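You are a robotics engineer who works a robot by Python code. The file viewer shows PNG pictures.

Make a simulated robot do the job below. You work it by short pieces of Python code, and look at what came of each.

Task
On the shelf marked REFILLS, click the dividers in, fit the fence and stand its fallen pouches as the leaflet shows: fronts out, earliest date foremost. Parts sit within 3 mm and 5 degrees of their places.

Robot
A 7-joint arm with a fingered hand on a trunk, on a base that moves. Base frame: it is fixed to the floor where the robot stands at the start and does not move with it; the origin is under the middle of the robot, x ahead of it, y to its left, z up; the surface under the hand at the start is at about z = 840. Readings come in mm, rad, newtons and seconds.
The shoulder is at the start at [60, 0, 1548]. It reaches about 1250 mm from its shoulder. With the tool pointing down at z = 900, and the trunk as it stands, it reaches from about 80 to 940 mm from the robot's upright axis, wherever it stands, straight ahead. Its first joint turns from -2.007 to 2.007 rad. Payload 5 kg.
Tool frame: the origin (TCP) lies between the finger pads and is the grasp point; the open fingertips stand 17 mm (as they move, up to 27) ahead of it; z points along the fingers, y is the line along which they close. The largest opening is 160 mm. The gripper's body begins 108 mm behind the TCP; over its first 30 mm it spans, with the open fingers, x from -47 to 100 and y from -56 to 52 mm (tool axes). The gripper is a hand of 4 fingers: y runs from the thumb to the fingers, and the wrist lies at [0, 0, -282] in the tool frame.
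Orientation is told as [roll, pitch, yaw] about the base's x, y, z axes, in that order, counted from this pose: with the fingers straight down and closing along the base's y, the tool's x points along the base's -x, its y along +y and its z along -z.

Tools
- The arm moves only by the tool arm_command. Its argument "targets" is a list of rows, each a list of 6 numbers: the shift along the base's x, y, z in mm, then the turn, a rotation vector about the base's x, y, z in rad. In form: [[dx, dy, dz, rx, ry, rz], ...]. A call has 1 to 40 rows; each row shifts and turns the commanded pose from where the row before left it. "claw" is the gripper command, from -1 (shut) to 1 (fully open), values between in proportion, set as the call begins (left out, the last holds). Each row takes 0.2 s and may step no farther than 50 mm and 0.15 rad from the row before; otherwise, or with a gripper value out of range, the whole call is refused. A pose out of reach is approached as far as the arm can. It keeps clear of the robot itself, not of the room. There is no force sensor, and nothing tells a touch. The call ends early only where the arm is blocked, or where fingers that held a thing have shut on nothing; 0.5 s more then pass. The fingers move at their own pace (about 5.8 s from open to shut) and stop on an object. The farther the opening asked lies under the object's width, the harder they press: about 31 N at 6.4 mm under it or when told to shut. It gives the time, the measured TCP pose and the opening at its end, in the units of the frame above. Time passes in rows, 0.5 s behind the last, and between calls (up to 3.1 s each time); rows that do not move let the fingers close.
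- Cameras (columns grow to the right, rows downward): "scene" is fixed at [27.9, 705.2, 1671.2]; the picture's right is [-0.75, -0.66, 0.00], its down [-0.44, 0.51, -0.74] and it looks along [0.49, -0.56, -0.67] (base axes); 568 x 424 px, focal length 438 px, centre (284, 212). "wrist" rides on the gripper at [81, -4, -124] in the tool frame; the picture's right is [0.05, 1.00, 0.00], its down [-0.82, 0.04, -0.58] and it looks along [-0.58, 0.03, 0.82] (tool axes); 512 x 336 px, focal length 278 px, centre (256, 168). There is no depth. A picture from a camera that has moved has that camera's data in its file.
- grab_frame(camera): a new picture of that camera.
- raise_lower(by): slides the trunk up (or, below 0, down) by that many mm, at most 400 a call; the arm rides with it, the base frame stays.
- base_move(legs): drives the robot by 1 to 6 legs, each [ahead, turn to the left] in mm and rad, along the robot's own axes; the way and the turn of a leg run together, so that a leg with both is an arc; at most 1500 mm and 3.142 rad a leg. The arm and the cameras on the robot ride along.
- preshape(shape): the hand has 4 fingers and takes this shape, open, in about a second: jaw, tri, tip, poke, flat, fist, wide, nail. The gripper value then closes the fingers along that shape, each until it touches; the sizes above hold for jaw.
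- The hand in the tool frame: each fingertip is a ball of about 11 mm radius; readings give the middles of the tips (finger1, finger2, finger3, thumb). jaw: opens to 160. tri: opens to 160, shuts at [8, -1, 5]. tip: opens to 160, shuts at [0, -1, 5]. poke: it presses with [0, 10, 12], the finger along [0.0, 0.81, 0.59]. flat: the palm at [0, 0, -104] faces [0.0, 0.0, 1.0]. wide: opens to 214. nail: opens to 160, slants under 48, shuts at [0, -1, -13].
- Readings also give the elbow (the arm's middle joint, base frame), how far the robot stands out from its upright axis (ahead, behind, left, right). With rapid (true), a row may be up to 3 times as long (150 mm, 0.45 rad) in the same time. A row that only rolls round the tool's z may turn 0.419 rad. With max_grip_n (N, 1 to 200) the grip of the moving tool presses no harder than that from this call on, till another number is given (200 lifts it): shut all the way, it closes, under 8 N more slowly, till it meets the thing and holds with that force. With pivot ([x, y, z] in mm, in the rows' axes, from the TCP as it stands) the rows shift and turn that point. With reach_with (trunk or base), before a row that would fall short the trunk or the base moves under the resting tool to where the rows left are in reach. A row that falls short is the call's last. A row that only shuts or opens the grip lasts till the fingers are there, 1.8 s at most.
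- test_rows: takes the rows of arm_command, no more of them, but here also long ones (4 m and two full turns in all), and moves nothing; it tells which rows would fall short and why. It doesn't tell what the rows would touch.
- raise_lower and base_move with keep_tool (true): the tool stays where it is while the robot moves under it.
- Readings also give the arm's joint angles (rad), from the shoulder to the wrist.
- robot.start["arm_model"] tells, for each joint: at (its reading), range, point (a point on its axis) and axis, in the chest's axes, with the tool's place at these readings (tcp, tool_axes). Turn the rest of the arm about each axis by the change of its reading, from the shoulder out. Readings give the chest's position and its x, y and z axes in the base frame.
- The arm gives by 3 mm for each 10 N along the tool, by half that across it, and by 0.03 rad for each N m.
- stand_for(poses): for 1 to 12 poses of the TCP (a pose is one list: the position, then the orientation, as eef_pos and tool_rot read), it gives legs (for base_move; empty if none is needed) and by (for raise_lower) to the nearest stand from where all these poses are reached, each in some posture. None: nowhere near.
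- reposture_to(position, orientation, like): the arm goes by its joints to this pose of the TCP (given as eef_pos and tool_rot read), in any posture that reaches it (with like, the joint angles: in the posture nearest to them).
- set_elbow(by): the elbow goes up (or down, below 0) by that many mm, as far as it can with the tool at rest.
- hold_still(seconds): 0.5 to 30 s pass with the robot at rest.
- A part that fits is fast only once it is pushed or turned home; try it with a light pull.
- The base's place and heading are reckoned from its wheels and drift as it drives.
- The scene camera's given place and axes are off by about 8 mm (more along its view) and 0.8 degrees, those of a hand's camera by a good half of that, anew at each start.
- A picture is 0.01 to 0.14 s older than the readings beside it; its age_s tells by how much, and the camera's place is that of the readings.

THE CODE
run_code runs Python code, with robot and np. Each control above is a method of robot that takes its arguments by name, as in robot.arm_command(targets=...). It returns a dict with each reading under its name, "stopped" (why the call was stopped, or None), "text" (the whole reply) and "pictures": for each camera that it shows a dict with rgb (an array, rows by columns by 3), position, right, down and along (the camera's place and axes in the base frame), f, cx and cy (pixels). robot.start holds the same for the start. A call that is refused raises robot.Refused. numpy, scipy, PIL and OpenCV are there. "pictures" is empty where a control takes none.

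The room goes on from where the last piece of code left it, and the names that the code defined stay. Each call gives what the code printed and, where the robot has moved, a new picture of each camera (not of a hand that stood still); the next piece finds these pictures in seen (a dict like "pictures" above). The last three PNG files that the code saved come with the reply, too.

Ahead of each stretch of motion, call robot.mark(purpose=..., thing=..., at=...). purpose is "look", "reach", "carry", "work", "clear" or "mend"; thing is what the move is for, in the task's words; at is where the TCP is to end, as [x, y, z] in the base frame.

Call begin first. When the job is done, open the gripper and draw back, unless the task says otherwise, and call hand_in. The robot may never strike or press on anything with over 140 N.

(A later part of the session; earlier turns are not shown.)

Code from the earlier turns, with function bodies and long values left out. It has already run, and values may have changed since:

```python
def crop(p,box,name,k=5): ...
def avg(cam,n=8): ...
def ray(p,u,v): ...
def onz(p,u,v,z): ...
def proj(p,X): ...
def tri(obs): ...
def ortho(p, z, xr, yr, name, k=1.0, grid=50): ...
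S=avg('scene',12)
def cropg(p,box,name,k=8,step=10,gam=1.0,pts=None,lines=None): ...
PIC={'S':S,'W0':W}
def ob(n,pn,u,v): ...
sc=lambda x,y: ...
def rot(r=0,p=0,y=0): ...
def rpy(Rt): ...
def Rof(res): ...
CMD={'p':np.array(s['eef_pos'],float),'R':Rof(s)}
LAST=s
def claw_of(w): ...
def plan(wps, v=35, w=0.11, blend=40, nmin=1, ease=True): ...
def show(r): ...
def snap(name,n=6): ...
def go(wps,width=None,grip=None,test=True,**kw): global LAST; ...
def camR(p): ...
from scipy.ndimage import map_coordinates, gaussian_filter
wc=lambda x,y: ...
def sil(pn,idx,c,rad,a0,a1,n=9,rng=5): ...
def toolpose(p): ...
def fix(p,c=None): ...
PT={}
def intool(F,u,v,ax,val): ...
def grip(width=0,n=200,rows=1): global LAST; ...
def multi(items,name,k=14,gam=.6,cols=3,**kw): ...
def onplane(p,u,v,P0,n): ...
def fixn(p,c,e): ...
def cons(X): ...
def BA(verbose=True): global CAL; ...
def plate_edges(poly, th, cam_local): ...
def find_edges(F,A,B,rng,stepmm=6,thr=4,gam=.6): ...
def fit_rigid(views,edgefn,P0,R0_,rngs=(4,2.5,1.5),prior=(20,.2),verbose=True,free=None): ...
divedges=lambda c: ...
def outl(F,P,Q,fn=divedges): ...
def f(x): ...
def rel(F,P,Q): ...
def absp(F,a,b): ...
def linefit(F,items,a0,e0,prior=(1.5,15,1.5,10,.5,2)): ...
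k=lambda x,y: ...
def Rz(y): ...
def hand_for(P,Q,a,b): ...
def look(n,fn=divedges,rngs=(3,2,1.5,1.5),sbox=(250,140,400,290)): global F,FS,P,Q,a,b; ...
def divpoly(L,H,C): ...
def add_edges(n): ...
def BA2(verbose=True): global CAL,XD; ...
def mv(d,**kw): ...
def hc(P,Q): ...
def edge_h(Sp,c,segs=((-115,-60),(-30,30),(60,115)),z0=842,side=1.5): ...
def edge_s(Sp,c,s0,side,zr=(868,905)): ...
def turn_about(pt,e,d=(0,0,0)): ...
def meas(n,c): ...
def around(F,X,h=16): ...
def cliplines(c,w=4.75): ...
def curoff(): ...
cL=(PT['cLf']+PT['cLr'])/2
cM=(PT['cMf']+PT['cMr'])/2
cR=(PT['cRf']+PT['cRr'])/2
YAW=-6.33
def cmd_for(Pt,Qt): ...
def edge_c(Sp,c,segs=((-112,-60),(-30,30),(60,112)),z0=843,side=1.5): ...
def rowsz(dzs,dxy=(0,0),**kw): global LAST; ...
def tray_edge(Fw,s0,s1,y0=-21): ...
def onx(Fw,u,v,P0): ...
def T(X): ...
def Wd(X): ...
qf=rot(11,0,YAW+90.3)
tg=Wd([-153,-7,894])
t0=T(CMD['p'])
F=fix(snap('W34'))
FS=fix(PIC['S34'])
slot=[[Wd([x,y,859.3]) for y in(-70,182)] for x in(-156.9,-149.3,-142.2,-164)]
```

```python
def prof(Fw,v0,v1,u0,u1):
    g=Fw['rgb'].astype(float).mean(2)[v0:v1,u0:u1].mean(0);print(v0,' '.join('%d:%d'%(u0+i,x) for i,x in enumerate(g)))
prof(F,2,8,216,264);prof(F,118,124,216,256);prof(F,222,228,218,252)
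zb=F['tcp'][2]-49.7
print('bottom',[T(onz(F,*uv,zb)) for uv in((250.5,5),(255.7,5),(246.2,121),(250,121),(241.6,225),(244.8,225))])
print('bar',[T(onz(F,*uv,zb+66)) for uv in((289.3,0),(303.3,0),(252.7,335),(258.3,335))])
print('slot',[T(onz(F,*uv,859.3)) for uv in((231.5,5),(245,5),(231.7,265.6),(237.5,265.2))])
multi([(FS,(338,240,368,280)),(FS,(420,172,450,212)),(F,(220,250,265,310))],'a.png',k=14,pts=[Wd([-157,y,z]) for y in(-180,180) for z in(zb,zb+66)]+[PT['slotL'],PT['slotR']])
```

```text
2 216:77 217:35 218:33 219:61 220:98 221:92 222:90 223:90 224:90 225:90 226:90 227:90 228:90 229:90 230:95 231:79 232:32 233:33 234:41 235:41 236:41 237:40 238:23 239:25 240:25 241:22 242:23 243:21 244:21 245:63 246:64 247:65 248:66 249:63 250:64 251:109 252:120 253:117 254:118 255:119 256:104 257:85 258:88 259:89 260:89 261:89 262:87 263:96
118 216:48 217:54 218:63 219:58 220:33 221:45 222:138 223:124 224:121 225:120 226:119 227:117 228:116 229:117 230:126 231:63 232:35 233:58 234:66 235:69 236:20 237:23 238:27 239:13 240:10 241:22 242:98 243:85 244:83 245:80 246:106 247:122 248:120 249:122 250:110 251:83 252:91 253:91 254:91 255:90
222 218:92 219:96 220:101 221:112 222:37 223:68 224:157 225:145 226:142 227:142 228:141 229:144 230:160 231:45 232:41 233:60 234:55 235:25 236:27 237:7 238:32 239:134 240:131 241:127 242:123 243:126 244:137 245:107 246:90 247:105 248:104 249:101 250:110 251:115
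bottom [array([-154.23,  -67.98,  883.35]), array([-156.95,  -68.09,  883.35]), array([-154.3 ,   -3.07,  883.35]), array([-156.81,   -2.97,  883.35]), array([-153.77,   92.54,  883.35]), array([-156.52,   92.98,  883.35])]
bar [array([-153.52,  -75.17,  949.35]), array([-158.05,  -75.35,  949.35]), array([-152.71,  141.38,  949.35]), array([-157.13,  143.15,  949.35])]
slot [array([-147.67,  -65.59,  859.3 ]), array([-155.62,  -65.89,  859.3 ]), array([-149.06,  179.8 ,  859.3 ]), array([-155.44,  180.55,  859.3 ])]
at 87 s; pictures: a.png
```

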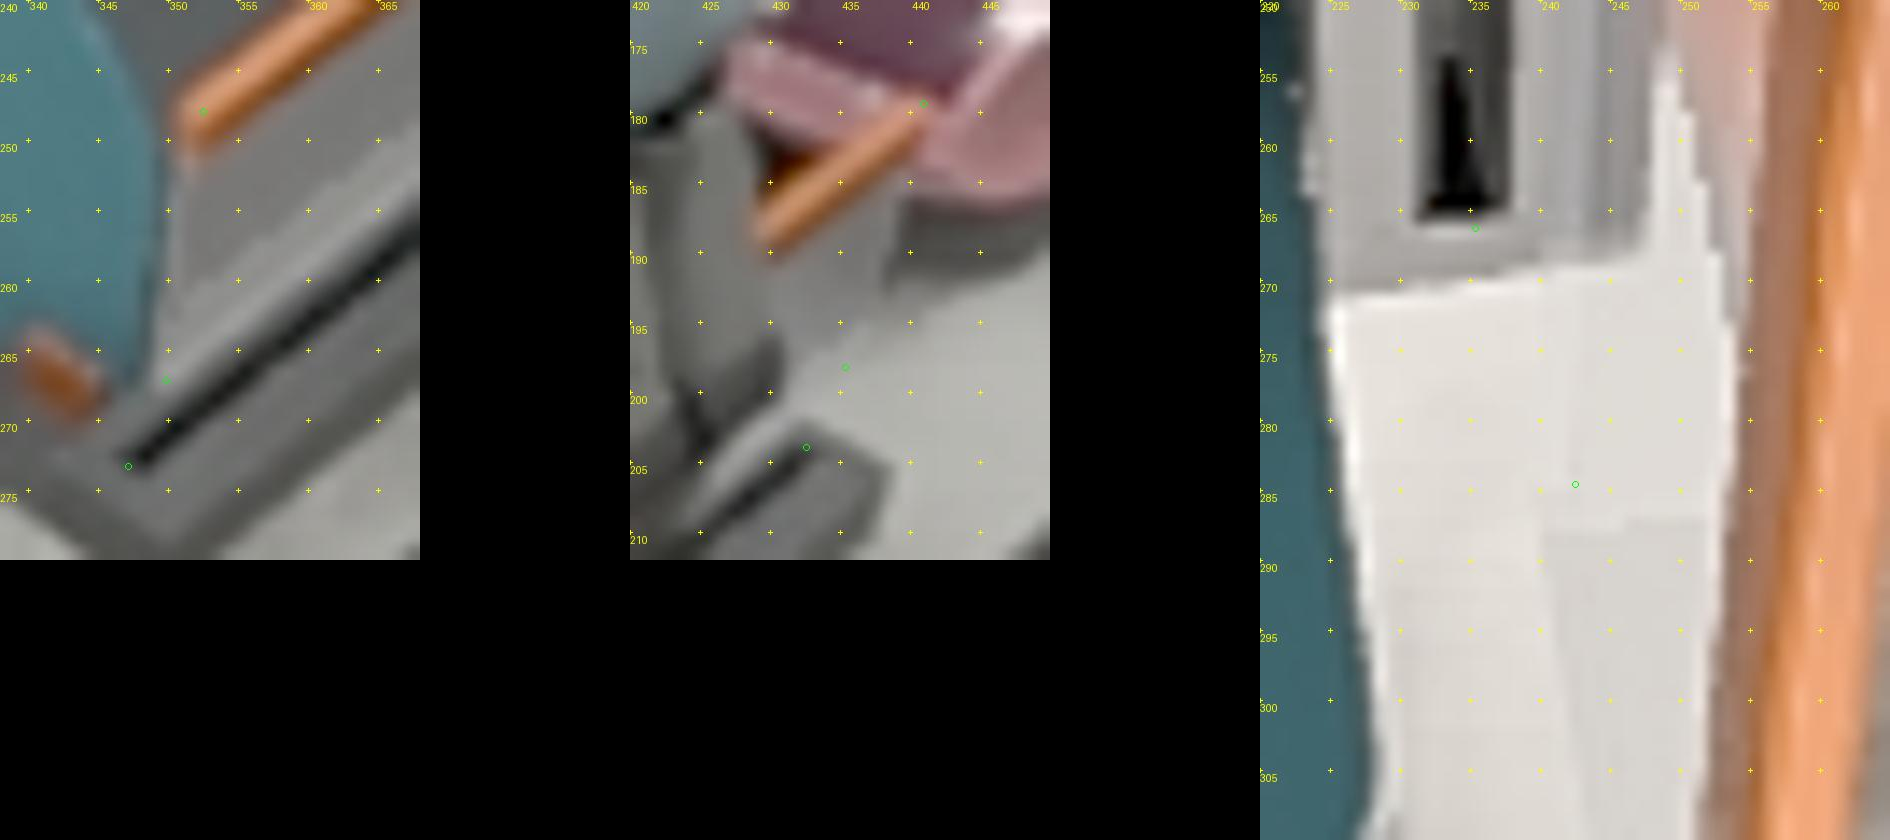

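```python
def enh(p,box,lo=None):
    q=dict(p);a_=p['rgb'].astype(float);r_=a_[box[1]:box[3],box[0]:box[2]];l,h=np.percentile(r_,25 if lo is None else lo),np.percentile(r_,99)
    q['rgb']=np.clip((a_-l)/(h-l)*255,0,255).astype(np.uint8);return (q,box)
multi([enh(fix(PIC['W32']),(225,225,260,265)),enh(fix(PIC['W33']),(225,275,260,315)),enh(F,(225,275,260,315))],'a.png',k=14,gam=1)
multi([(fix(S),(242,180,272,215)),(fix(S),(320,130,350,165)),(FS,(338,240,368,275)),(FS,(420,172,450,207))],'b.png',k=13,cols=4,pts=[Wd([206,178.3,909]),Wd([206,-181.3,909]),Wd([206,178.3,843.5]),Wd([206,-181.3,843.5])]+[Wd([-156.3,y,z]) for y in(-180,180) for z in(zb,zb+65.5)])
```

```text
at 87 s; pictures: a.png, b.png
```

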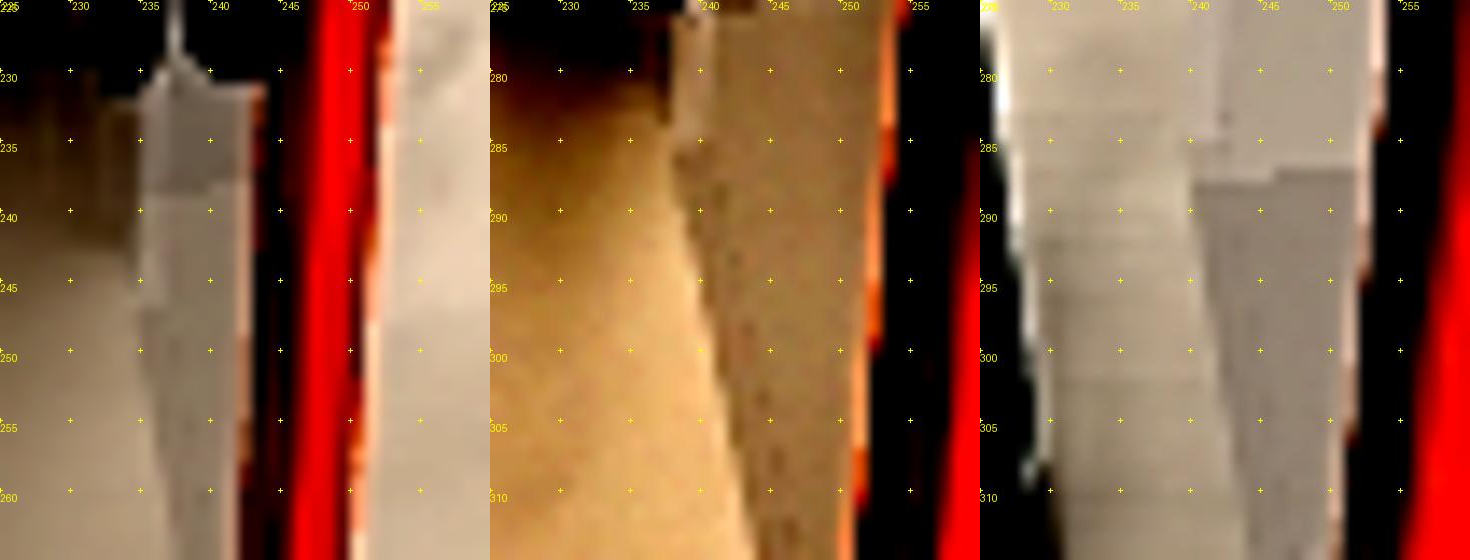

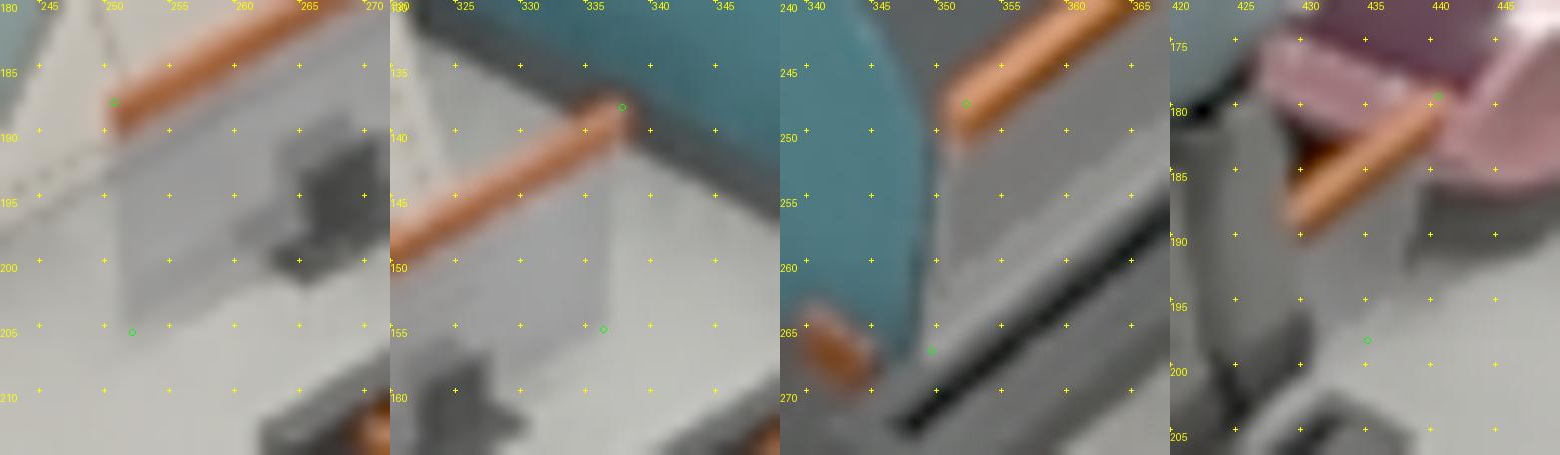

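```python
print(T(onz(fix(PIC['W32']),235.8,247,843.5)),T(onz(fix(PIC['W33']),239.2,286,843.5)),T(onz(F,241,285.4,zb)))
X,e=tri([(fix(PIC['W32']),235.8,247),(fix(PIC['W33']),239.2,286)]);print(T(X),e)
print('slot',[T(onz(F,*uv,859.3)) for uv in((231.6,5),(245,5),(231.2,121),(242,121),(231,225),(239,225))])
print('L divider clip',T(onz(F,210,255.8,857)),'M',T(onz(F,202,129.3,857)),'rail end',T(onz(F,235,269.7,859.3)))
P=Wd([-155.4,0,zb])
p1,q1=turn_about(P,(0,0,.25),(3.4,-2.0,-19.5))
r=go([(p1,q1)],v=7)
def fence_look(n):
    global F,FS,zb
    F=fix(snap('W'+n));print(T(F['tcp']),T(LAST['eef_pos']),np.degrees(rpy(F['R'])));PIC['S'+n]=avg('scene',4);FS=fix(PIC['S'+n]);zb=F['tcp'][2]-49.7
    prof(F,2,8,226,264);prof(F,118,124,226,256);prof(F,222,228,226,252)
    multi([(F,(215,0,275,70)),(F,(215,245,275,315)),enh(F,(215,245,275,315),45)],'a.png',k=9)
    multi([(FS,(338,245,368,285)),(FS,(418,175,448,215))],'b.png',k=18,pts=[Wd([-153.1,y,z]) for y in(-180,180) for z in(zb,zb+65.5)])
fence_look('35')
```

```text
[207.96 178.52 843.5 ] [207.96 177.85 843.5 ] [-155.44  181.03  883.35]
[207.66 180.72 841.72] [array([ 0., -0.]), array([-0.,  0.])]
slot [array([-147.72,  -65.59,  859.3 ]), array([-155.62,  -65.89,  859.3 ]), array([-147.8 ,    8.09,  859.3 ]), array([-155.82,    8.42,  859.3 ]), array([-148.06,  116.76,  859.3 ]), array([-155.82,  118.  ,  859.3 ])]
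L divider clip [-126.61  161.36  857.  ] M [-126.47   14.98  857.  ] rail end [-152.78  187.98  859.3 ]
t 88.5 pos [342.3, -78.8, 913.3] rpy [10.89  0.06 84.11] w 0.7 stop None
   cmd [341.76 -79.83 915.5 ] [11.    0.   84.22] q [0.733, 1.417, 0.386, 2.241, -2.121, 0.572, -1.433] elbow [441.7, -321.1, 1584.1] chest [0.3, 0.2, 1546.8]
[-152.44   -8.7   913.14] [-153.14   -8.42  913.3 ] [11.03  0.08 84.12]
2 226:52 227:42 228:42 229:44 230:103 231:98 232:96 233:96 234:96 235:96 236:95 237:95 238:95 239:94 240:93 241:95 242:104 243:37 244:37 245:40 246:8 247:8 248:8 249:9 250:25 251:113 252:121 253:117 254:116 255:118 256:107 257:81 258:93 259:92 260:92 261:92 262:92 263:92
118 226:72 227:33 228:31 229:69 230:124 231:115 232:113 233:111 234:110 235:108 236:107 237:105 238:107 239:117 240:34 241:28 242:33 243:30 244:22 245:25 246:102 247:124 248:118 249:120 250:108 251:84 252:90 253:91 254:91 255:91
222 226:137 227:49 228:45 229:108 230:123 231:117 232:115 233:113 234:111 235:111 236:115 237:55 238:30 239:55 240:47 241:31 242:127 243:120 244:130 245:93 246:103 247:109 248:108 249:107 250:107 251:106
at 88 s; pictures: scene, wrist, a.png, b.png
```

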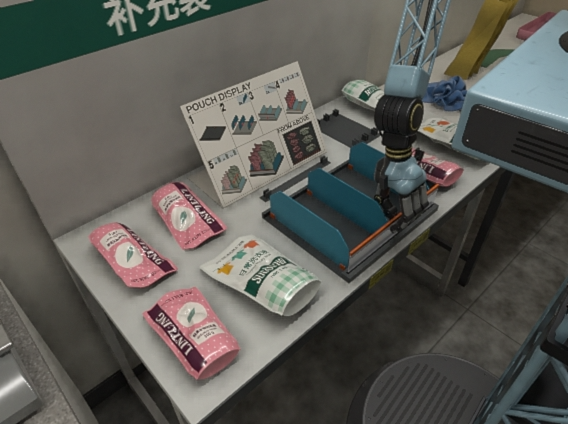

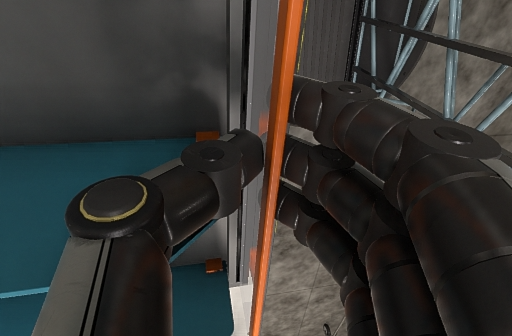

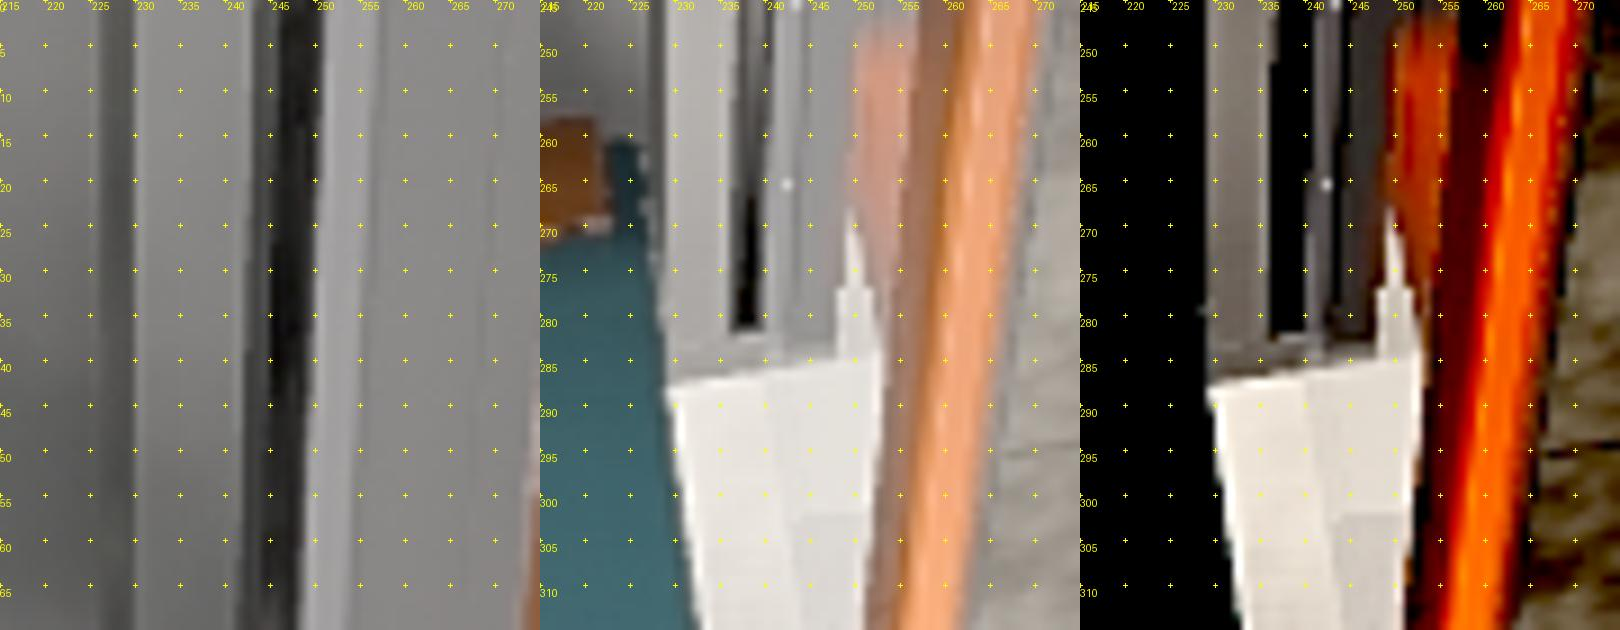

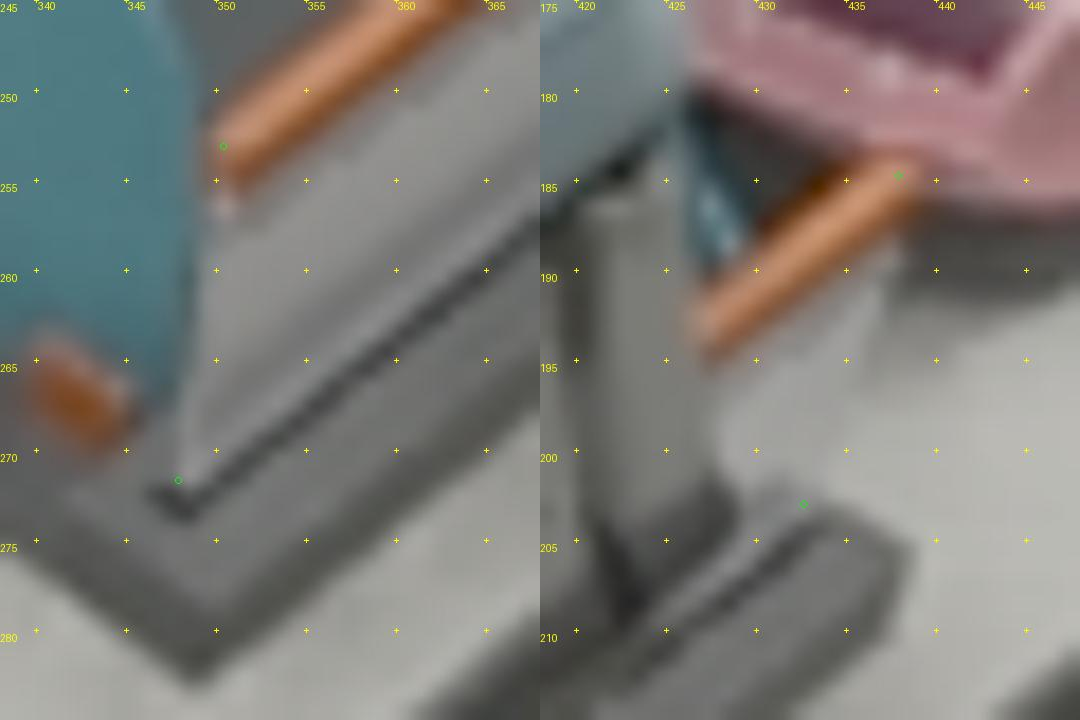

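```python
robot.mark(purpose='work',thing='fence',at=[343,-79,893])
p1=CMD['p']+Rz(YAW).apply([.9,.3,-1])
r=go([(p1,None),(np.r_[p1[:2],882],None)],v=4,blend=0)
fence_look('36');print(r['fingertips'])
```

```text
t 90.8 pos [344.0, -79.6, 890.3] rpy [10.94  0.11 84.11] w 2.8 stop None
   cmd [342.68 -79.63 882.  ] [11.    0.   84.22] q [0.733, 1.466, 0.377, 2.192, -2.135, 0.574, -1.443] elbow [441.3, -325.1, 1556.4] chest [-0.6, -0.4, 1546.9]
[-152.79   -9.98  889.42] [-151.36   -9.03  890.3 ] [10.98  0.07 84.19]
2 226:91 227:90 228:90 229:89 230:89 231:87 232:85 233:84 234:84 235:89 236:46 237:39 238:41 239:40 240:37 241:77 242:105 243:100 244:99 245:99 246:99 247:98 248:98 249:97 250:96 251:96 252:95 253:93 254:93 255:98 256:80 257:23 258:20 259:70 260:118 261:85 262:85 263:85
118 226:41 227:50 228:56 229:61 230:67 231:70 232:74 233:77 234:43 235:31 236:33 237:33 238:35 239:41 240:39 241:40 242:40 243:42 244:42 245:41 246:42 247:41 248:42 249:43 250:33 251:9 252:36 253:123 254:88 255:87
222 226:18 227:18 228:19 229:19 230:20 231:20 232:21 233:21 234:22 235:22 236:23 237:23 238:23 239:25 240:26 241:27 242:27 243:27 244:26 245:26 246:29 247:66 248:96 249:93 250:92 251:92
[[30.3, 9.9, 6.0], [-0.1, 8.9, 5.2], [-29.5, 8.8, 6.3], [-0.4, -9.9, 1.7]]
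at 91 s; pictures: scene, wrist, a.png, b.png
```

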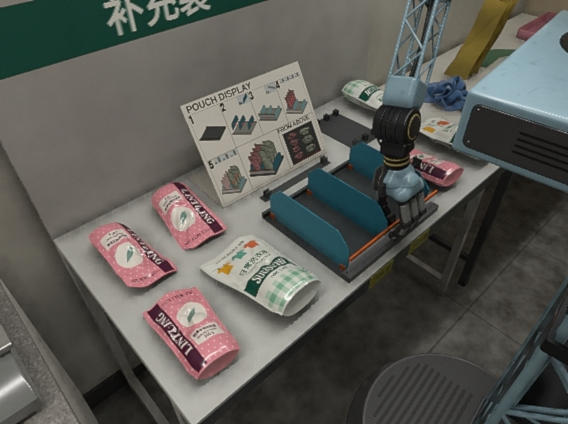

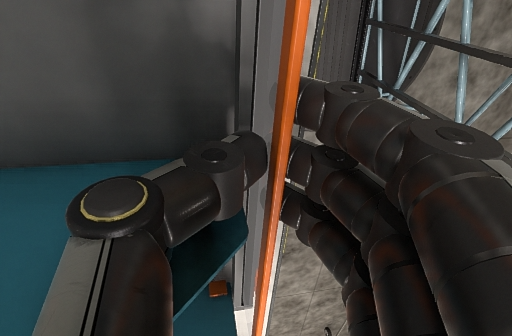

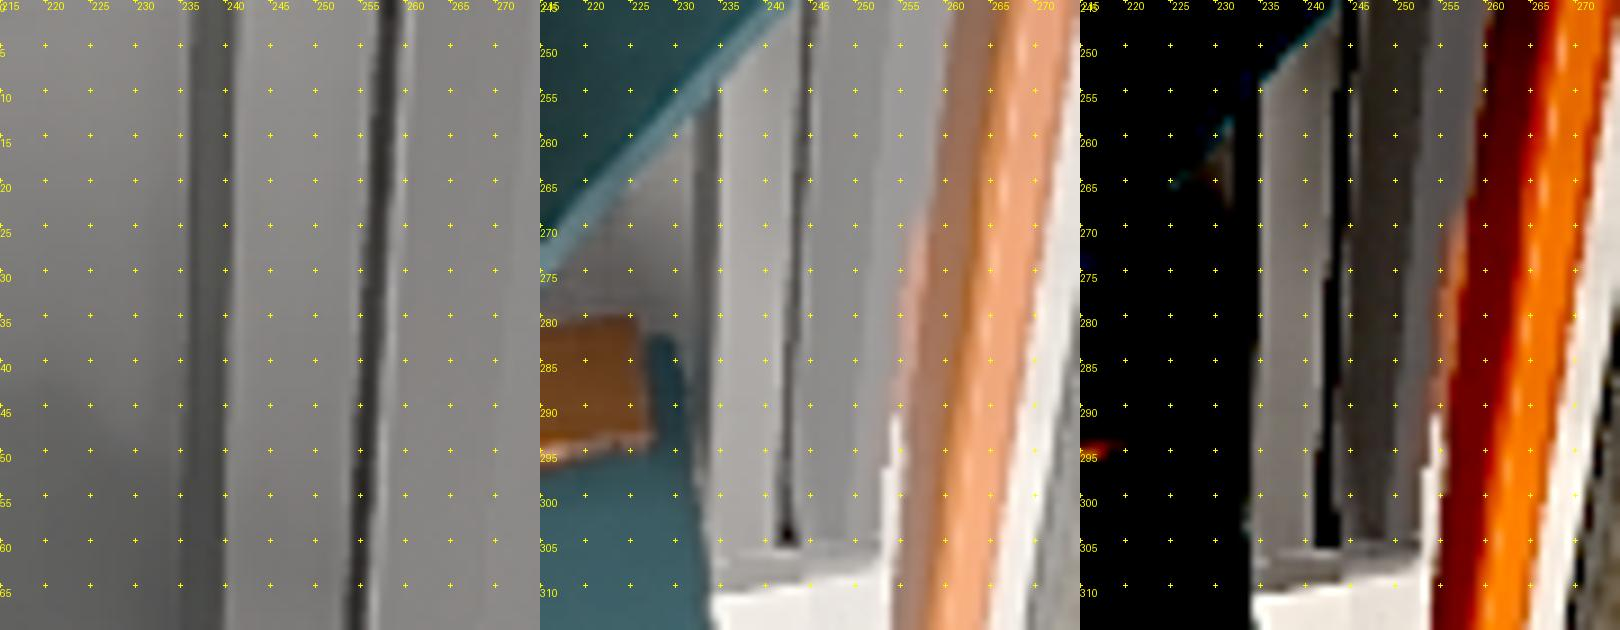

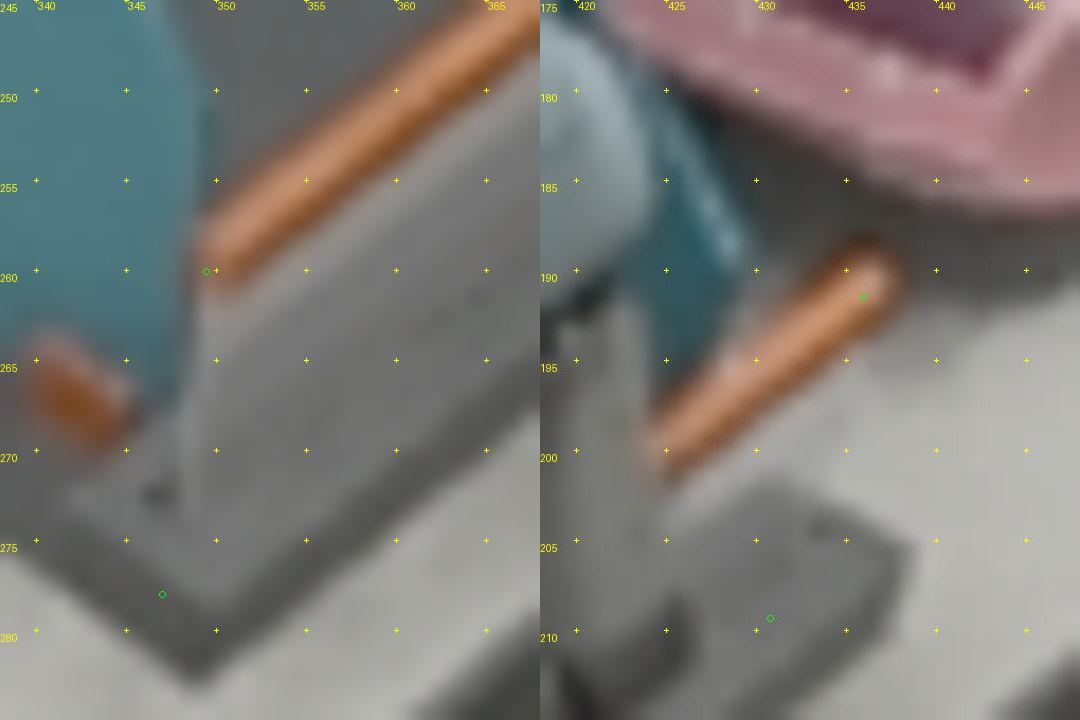

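```python
def bar_h(Sp,segs=((110,170),(50,100),(-172,-135))):
    Fs=fix(Sp);im=Fs['rgb'].astype(float);g=np.clip(im[...,0]-im[...,2]-15,0,None);out=[]
    for y0,y1 in segs:
        zs=np.arange(885,930,.2);X=np.array([Wd([-153.1,y,0]) for y in np.arange(y0,y1,1.)])[None]+zs[:,None,None]*np.array([0,0,1])
        uv=proj(Fs,X);f=map_coordinates(g,[uv[...,1]-.5,uv[...,0]-.5],order=1).mean(1);out.append(round(float((f*zs).sum()/f.sum()),2))
    return out
r=rowsz([3,4,2.5,1.1,.6])
fence_look('37');print(bar_h(PIC['S36']),bar_h(PIC['S37']))
```

```text
t 92.1 pos [344.4, -80.8, 892.2] rpy [10.94  0.06 84.05] w 1.9 stop None
   cmd [342.68 -79.63 893.2 ] [11.    0.   84.22] q [0.733, 1.461, 0.375, 2.199, -2.136, 0.572, -1.438] elbow [441.7, -322.6, 1560.8] chest [-0.2, 0.1, 1547.2]
[-151.39  -10.33  891.02] [-150.83  -10.18  892.2 ] [10.94 -0.   84.07]
2 226:87 227:87 228:86 229:85 230:84 231:82 232:81 233:81 234:73 235:38 236:41 237:40 238:37 239:62 240:104 241:98 242:97 243:97 244:96 245:96 246:95 247:95 248:94 249:94 250:93 251:91 252:91 253:93 254:84 255:28 256:26 257:79 258:130 259:124 260:96 261:70 262:73 263:73
118 226:60 227:65 228:69 229:74 230:76 231:79 232:85 233:46 234:29 235:32 236:30 237:47 238:50 239:47 240:45 241:45 242:45 243:45 244:44 245:44 246:44 247:44 248:47 249:22 250:27 251:104 252:129 253:108 254:72 255:75
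222 226:17 227:18 228:18 229:19 230:19 231:20 232:21 233:21 234:21 235:22 236:22 237:23 238:23 239:24 240:25 241:24 242:25 243:24 244:23 245:23 246:63 247:113 248:80 249:79 250:79 251:91
[907.01, 906.34, 906.8] [906.78, 906.26, 907.14]
at 92 s; pictures: scene, wrist, a.png, b.png
```

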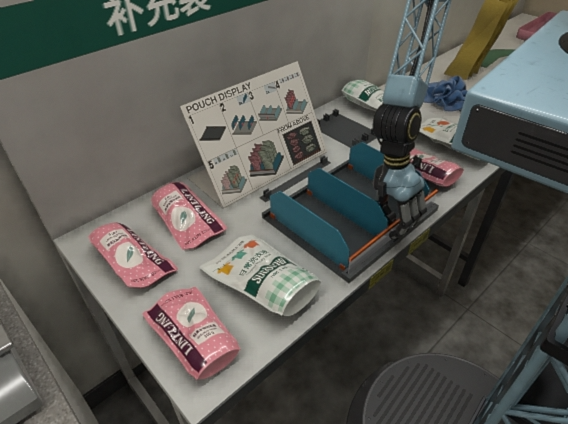

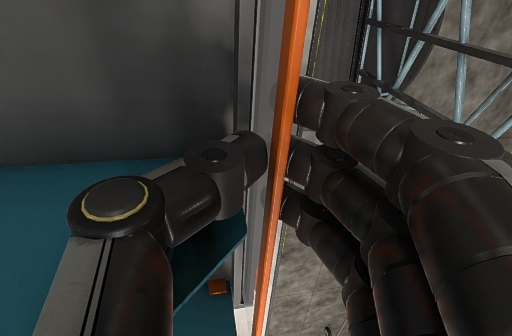

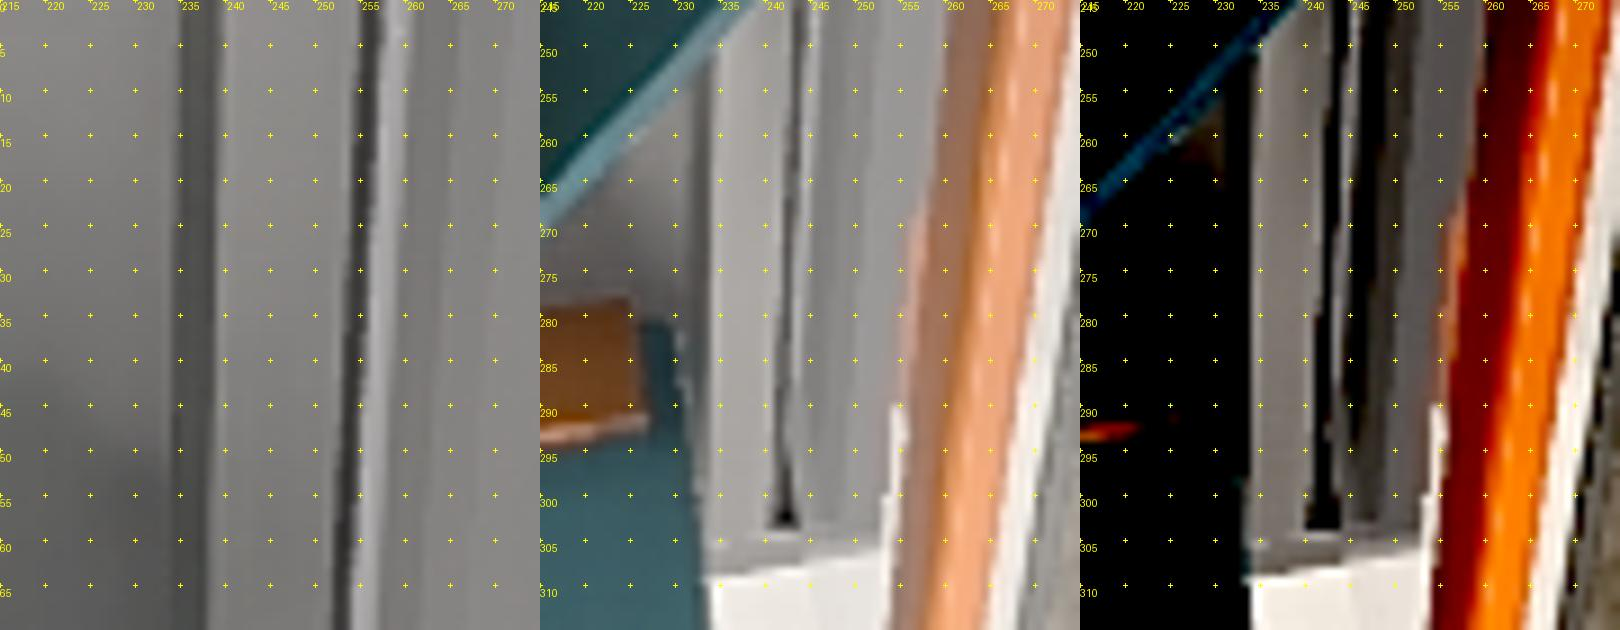

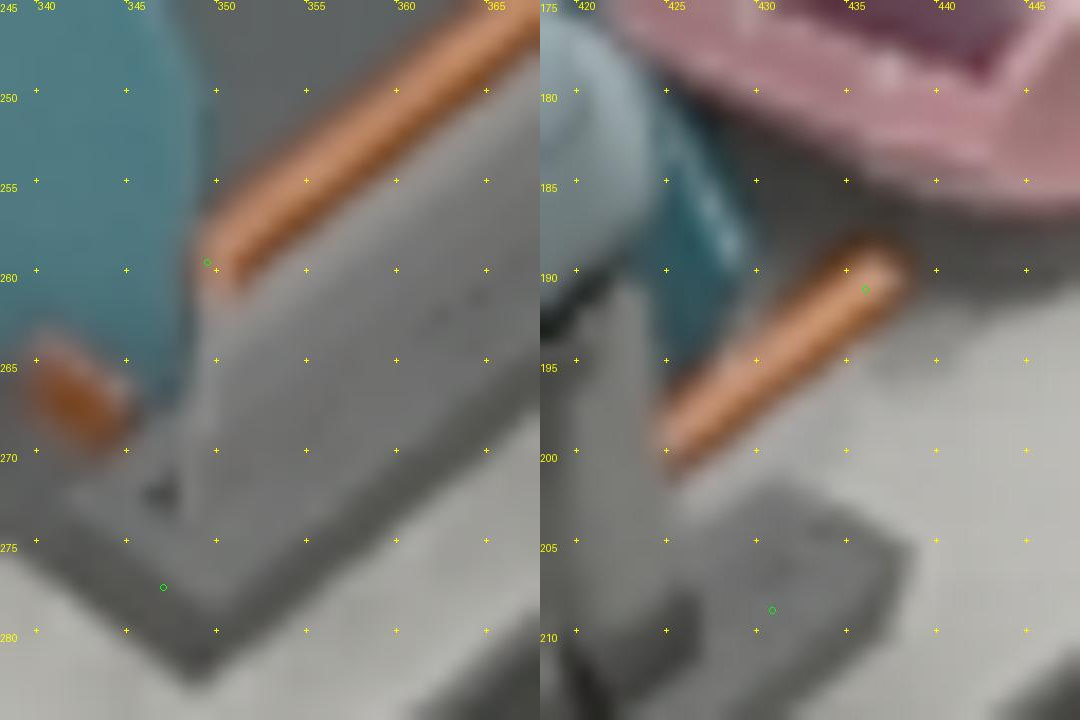

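```python
def bar_ends(Sp):
    Fs=fix(Sp);im=Fs['rgb'].astype(float);out=[]
    for g in (im[...,0]-im[...,2],im@[.3,.59,.11]):
      for y0 in (180,-180):
        ys=y0+np.arange(-22,22,.1);X=np.array([[Wd([-153.1,y,z]) for z in (903,905,907,909)] for y in ys])
        uv=proj(Fs,X);f=map_coordinates(g,[uv[...,1]-.5,uv[...,0]-.5],order=1).mean(1);h=(f[:40].mean()+f[-40:].mean())/2;out.append(round(float(ys[np.abs(f-h).argmin()]),1))
    return out
print(bar_ends(PIC['S36']),bar_ends(PIC['S37']))
def diffim(A,B,box,name,k=8,gain=4):
    d=np.clip(128+gain*(B['rgb'].astype(float)-A['rgb']),0,255).astype(np.uint8);crop({'rgb':d},box,name,k)
diffim(PIC['S36'],PIC['S37'],(330,170,450,290),'a.png')
diffim(PIC['S30'],PIC['S31'],(330,120,450,230),'b.png')
```

```text
[180.7, -185.8, 179.4, -185.3] [181.0, -187.7, 181.4, -187.2]
at 92 s; pictures: a.png, b.png
```

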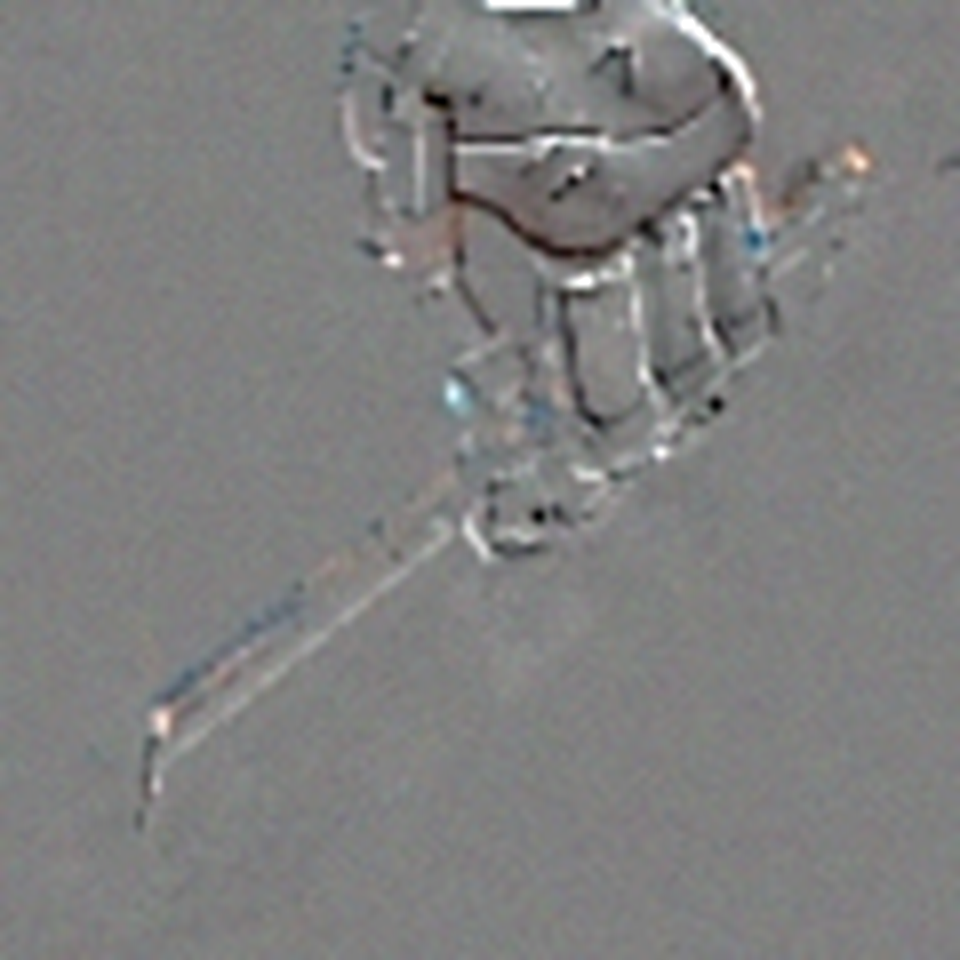

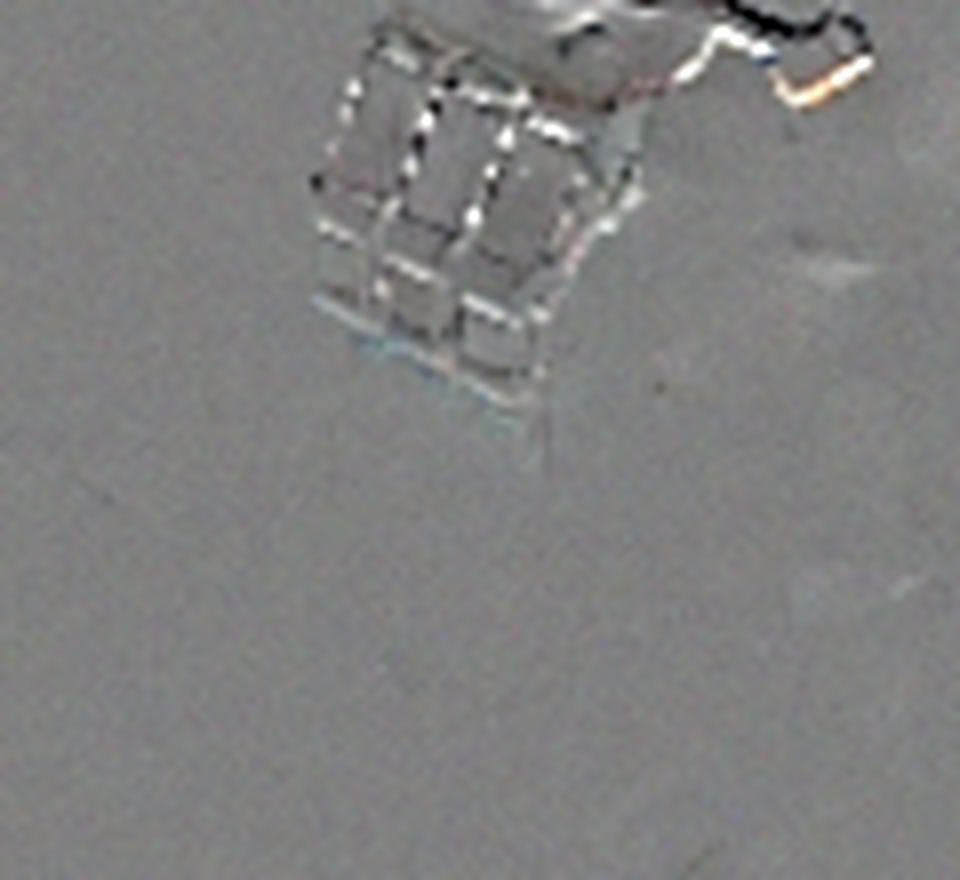

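```python
robot.mark(purpose='mend',thing='fence',at=[343,-79,890])
p1=CMD['p']+Rz(YAW).apply([-.4,.9,17])
r=go([(p1,None),(np.r_[p1[:2],877],None)],v=4.5,blend=0)
fence_look('38');print(bar_h(PIC['S36']),bar_h(PIC['S38']),bar_ends(PIC['S38']))
diffim(PIC['S36'],PIC['S38'],(330,170,450,290),'c.png')
```

```text
t 95.0 pos [344.9, -79.7, 887.2] rpy [10.94  0.06 84.28] w 3.5 stop None
   cmd [342.39 -78.7  877.  ] [11.    0.   84.22] q [0.731, 1.473, 0.374, 2.185, -2.135, 0.571, -1.445] elbow [442.2, -321.8, 1560.1] chest [-1.4, 0.9, 1549.3]
[-152.48   -8.45  886.14] [-150.46   -9.03  887.2 ] [10.98 -0.15 84.17]
2 226:92 227:92 228:92 229:92 230:91 231:89 232:87 233:84 234:82 235:83 236:74 237:39 238:42 239:43 240:40 241:41 242:108 243:103 244:101 245:101 246:100 247:100 248:99 249:98 250:97 251:97 252:97 253:96 254:95 255:96 256:102 257:71 258:40 259:38 260:66 261:122 262:87 263:85
118 226:41 227:51 228:57 229:61 230:66 231:72 232:75 233:78 234:74 235:33 236:33 237:34 238:30 239:42 240:40 241:42 242:44 243:43 244:43 245:43 246:44 247:44 248:45 249:43 250:46 251:26 252:18 253:53 254:122 255:89
222 226:17 227:17 228:17 229:18 230:18 231:19 232:19 233:19 234:20 235:20 236:21 237:21 238:22 239:24 240:25 241:25 242:25 243:26 244:25 245:26 246:25 247:39 248:98 249:95 250:92 251:91
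[907.01, 906.34, 906.8] [902.48, 902.18, 901.76] [179.6, -187.3, 178.0, -185.1]
at 95 s; pictures: scene, wrist, a.png, b.png, c.png
```

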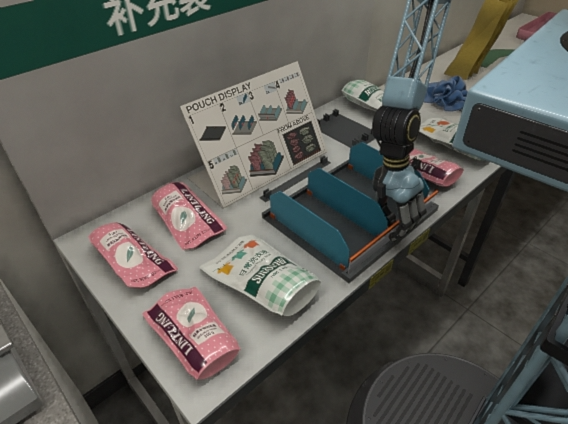

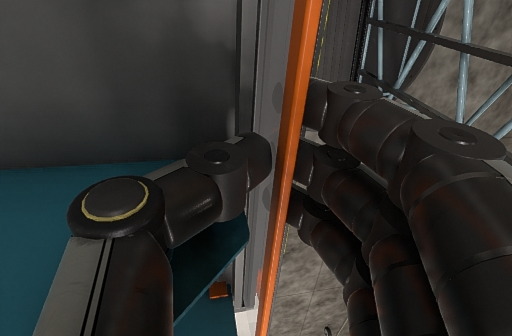

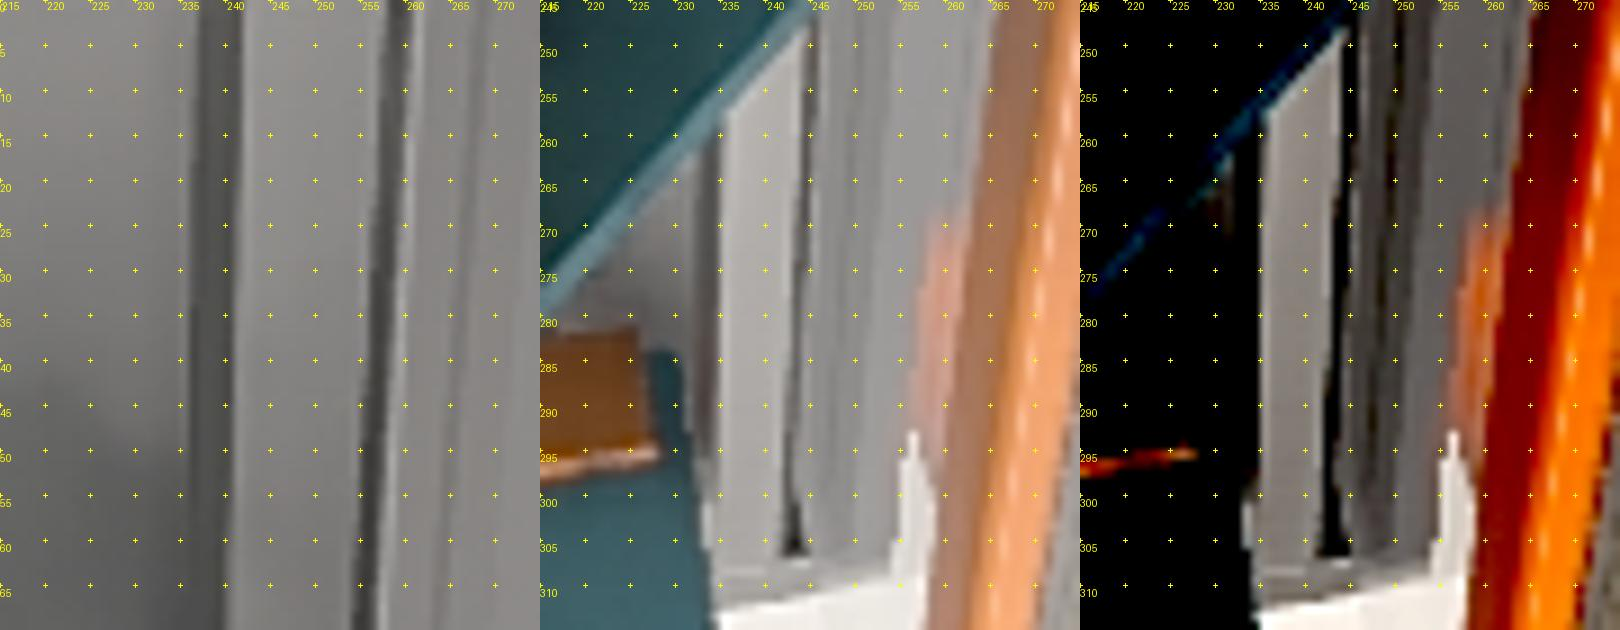

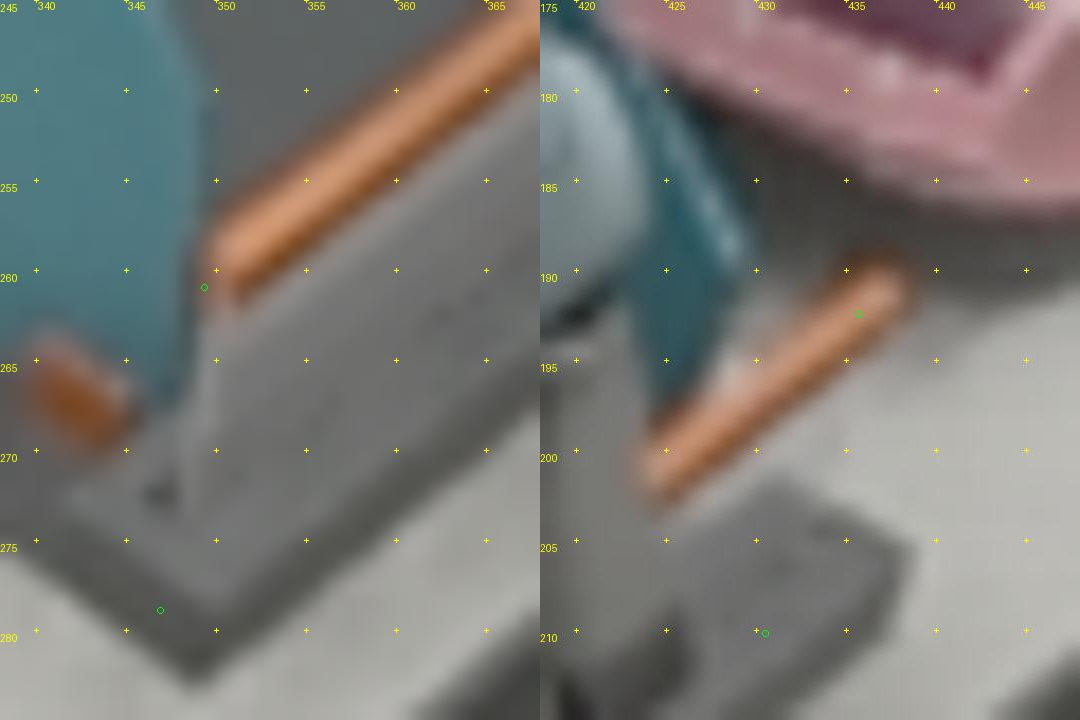

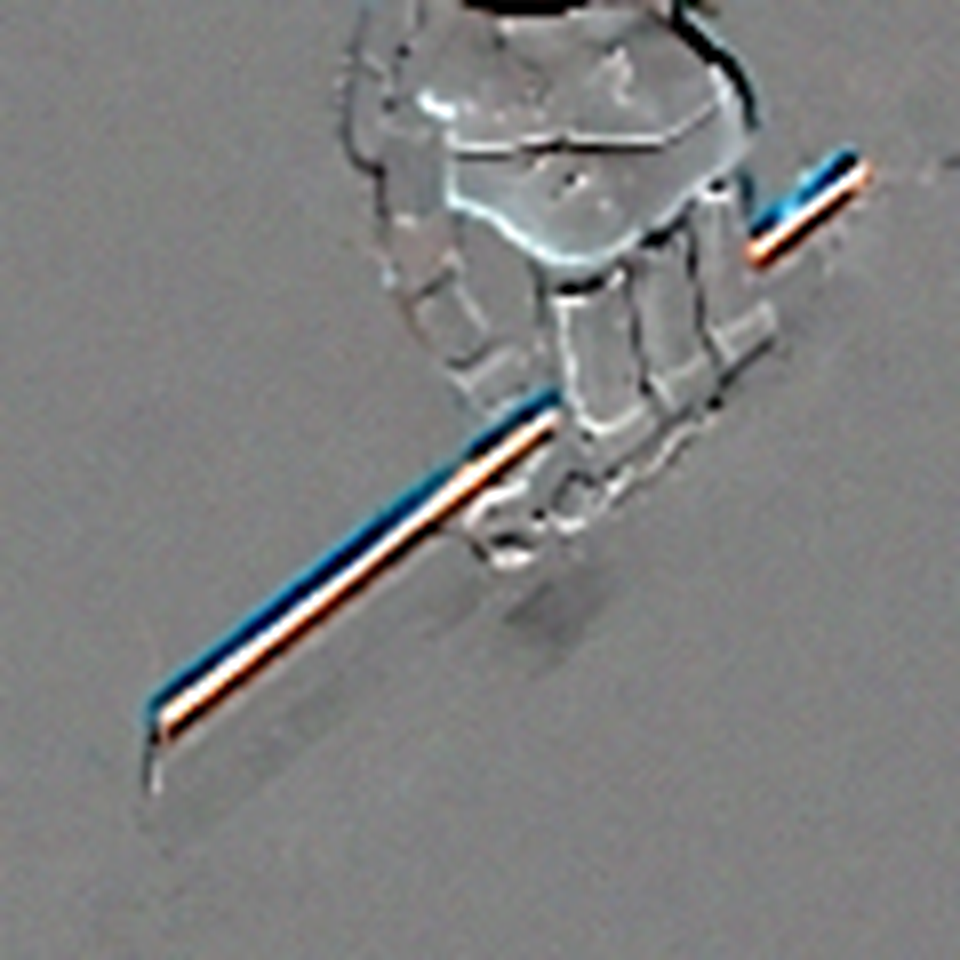

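```python
def cross(Fw,v,u0,u1,ch):
    im=Fw['rgb'].astype(float)[v-2:v+3].mean(0);g={'o':im[:,0]-im[:,2],'l':im.mean(1),'r':im[:,0]}[ch][u0:u1];d=np.abs(np.diff(g));i=d.argmax();j=slice(max(i-1,0),i+2);return u0+1+(d[j]*np.arange(len(d))[j]).sum()/d[j].sum()
for n,ur,us in (('33',302,None),('35',302,243),('36',309,257),('37',307,255),('38',321,258)):
    Fw=fix(PIC['W'+n]);e=cross(Fw,5,ur-5,ur+5,'r');zt={'33':908.5,'35':928.4}.get(n,908.5)
    print(n,'tcp',T(Fw['tcp']),'bar front edge',round(e,1),T(onz(Fw,e,5.5,zt))[0].round(2),'slot rear',None if us is None else T(onz(Fw,cross(Fw,5,us-3,us+1,'l'),5.5,858))[0].round(2))
multi([(fix(PIC['W'+n]),(235,0,330,60)) for n in('35','36','37','38')],'a.png',k=8,cols=2)
```

```text
33 tcp [205.47  -9.23 893.27] bar front edge 302.8 202.32 slot rear None
35 tcp [-152.44   -8.7   913.14] bar front edge 302.9 -155.28 slot rear -147.66
36 tcp [-152.79   -9.98  889.42] bar front edge 309.8 -156.38 slot rear -150.36
37 tcp [-151.39  -10.33  891.02] bar front edge 309.1 -155.48 slot rear -148.5
38 tcp [-152.48   -8.45  886.14] bar front edge 321.8 -158.47 slot rear -149.62
at 95 s; pictures: a.png
```

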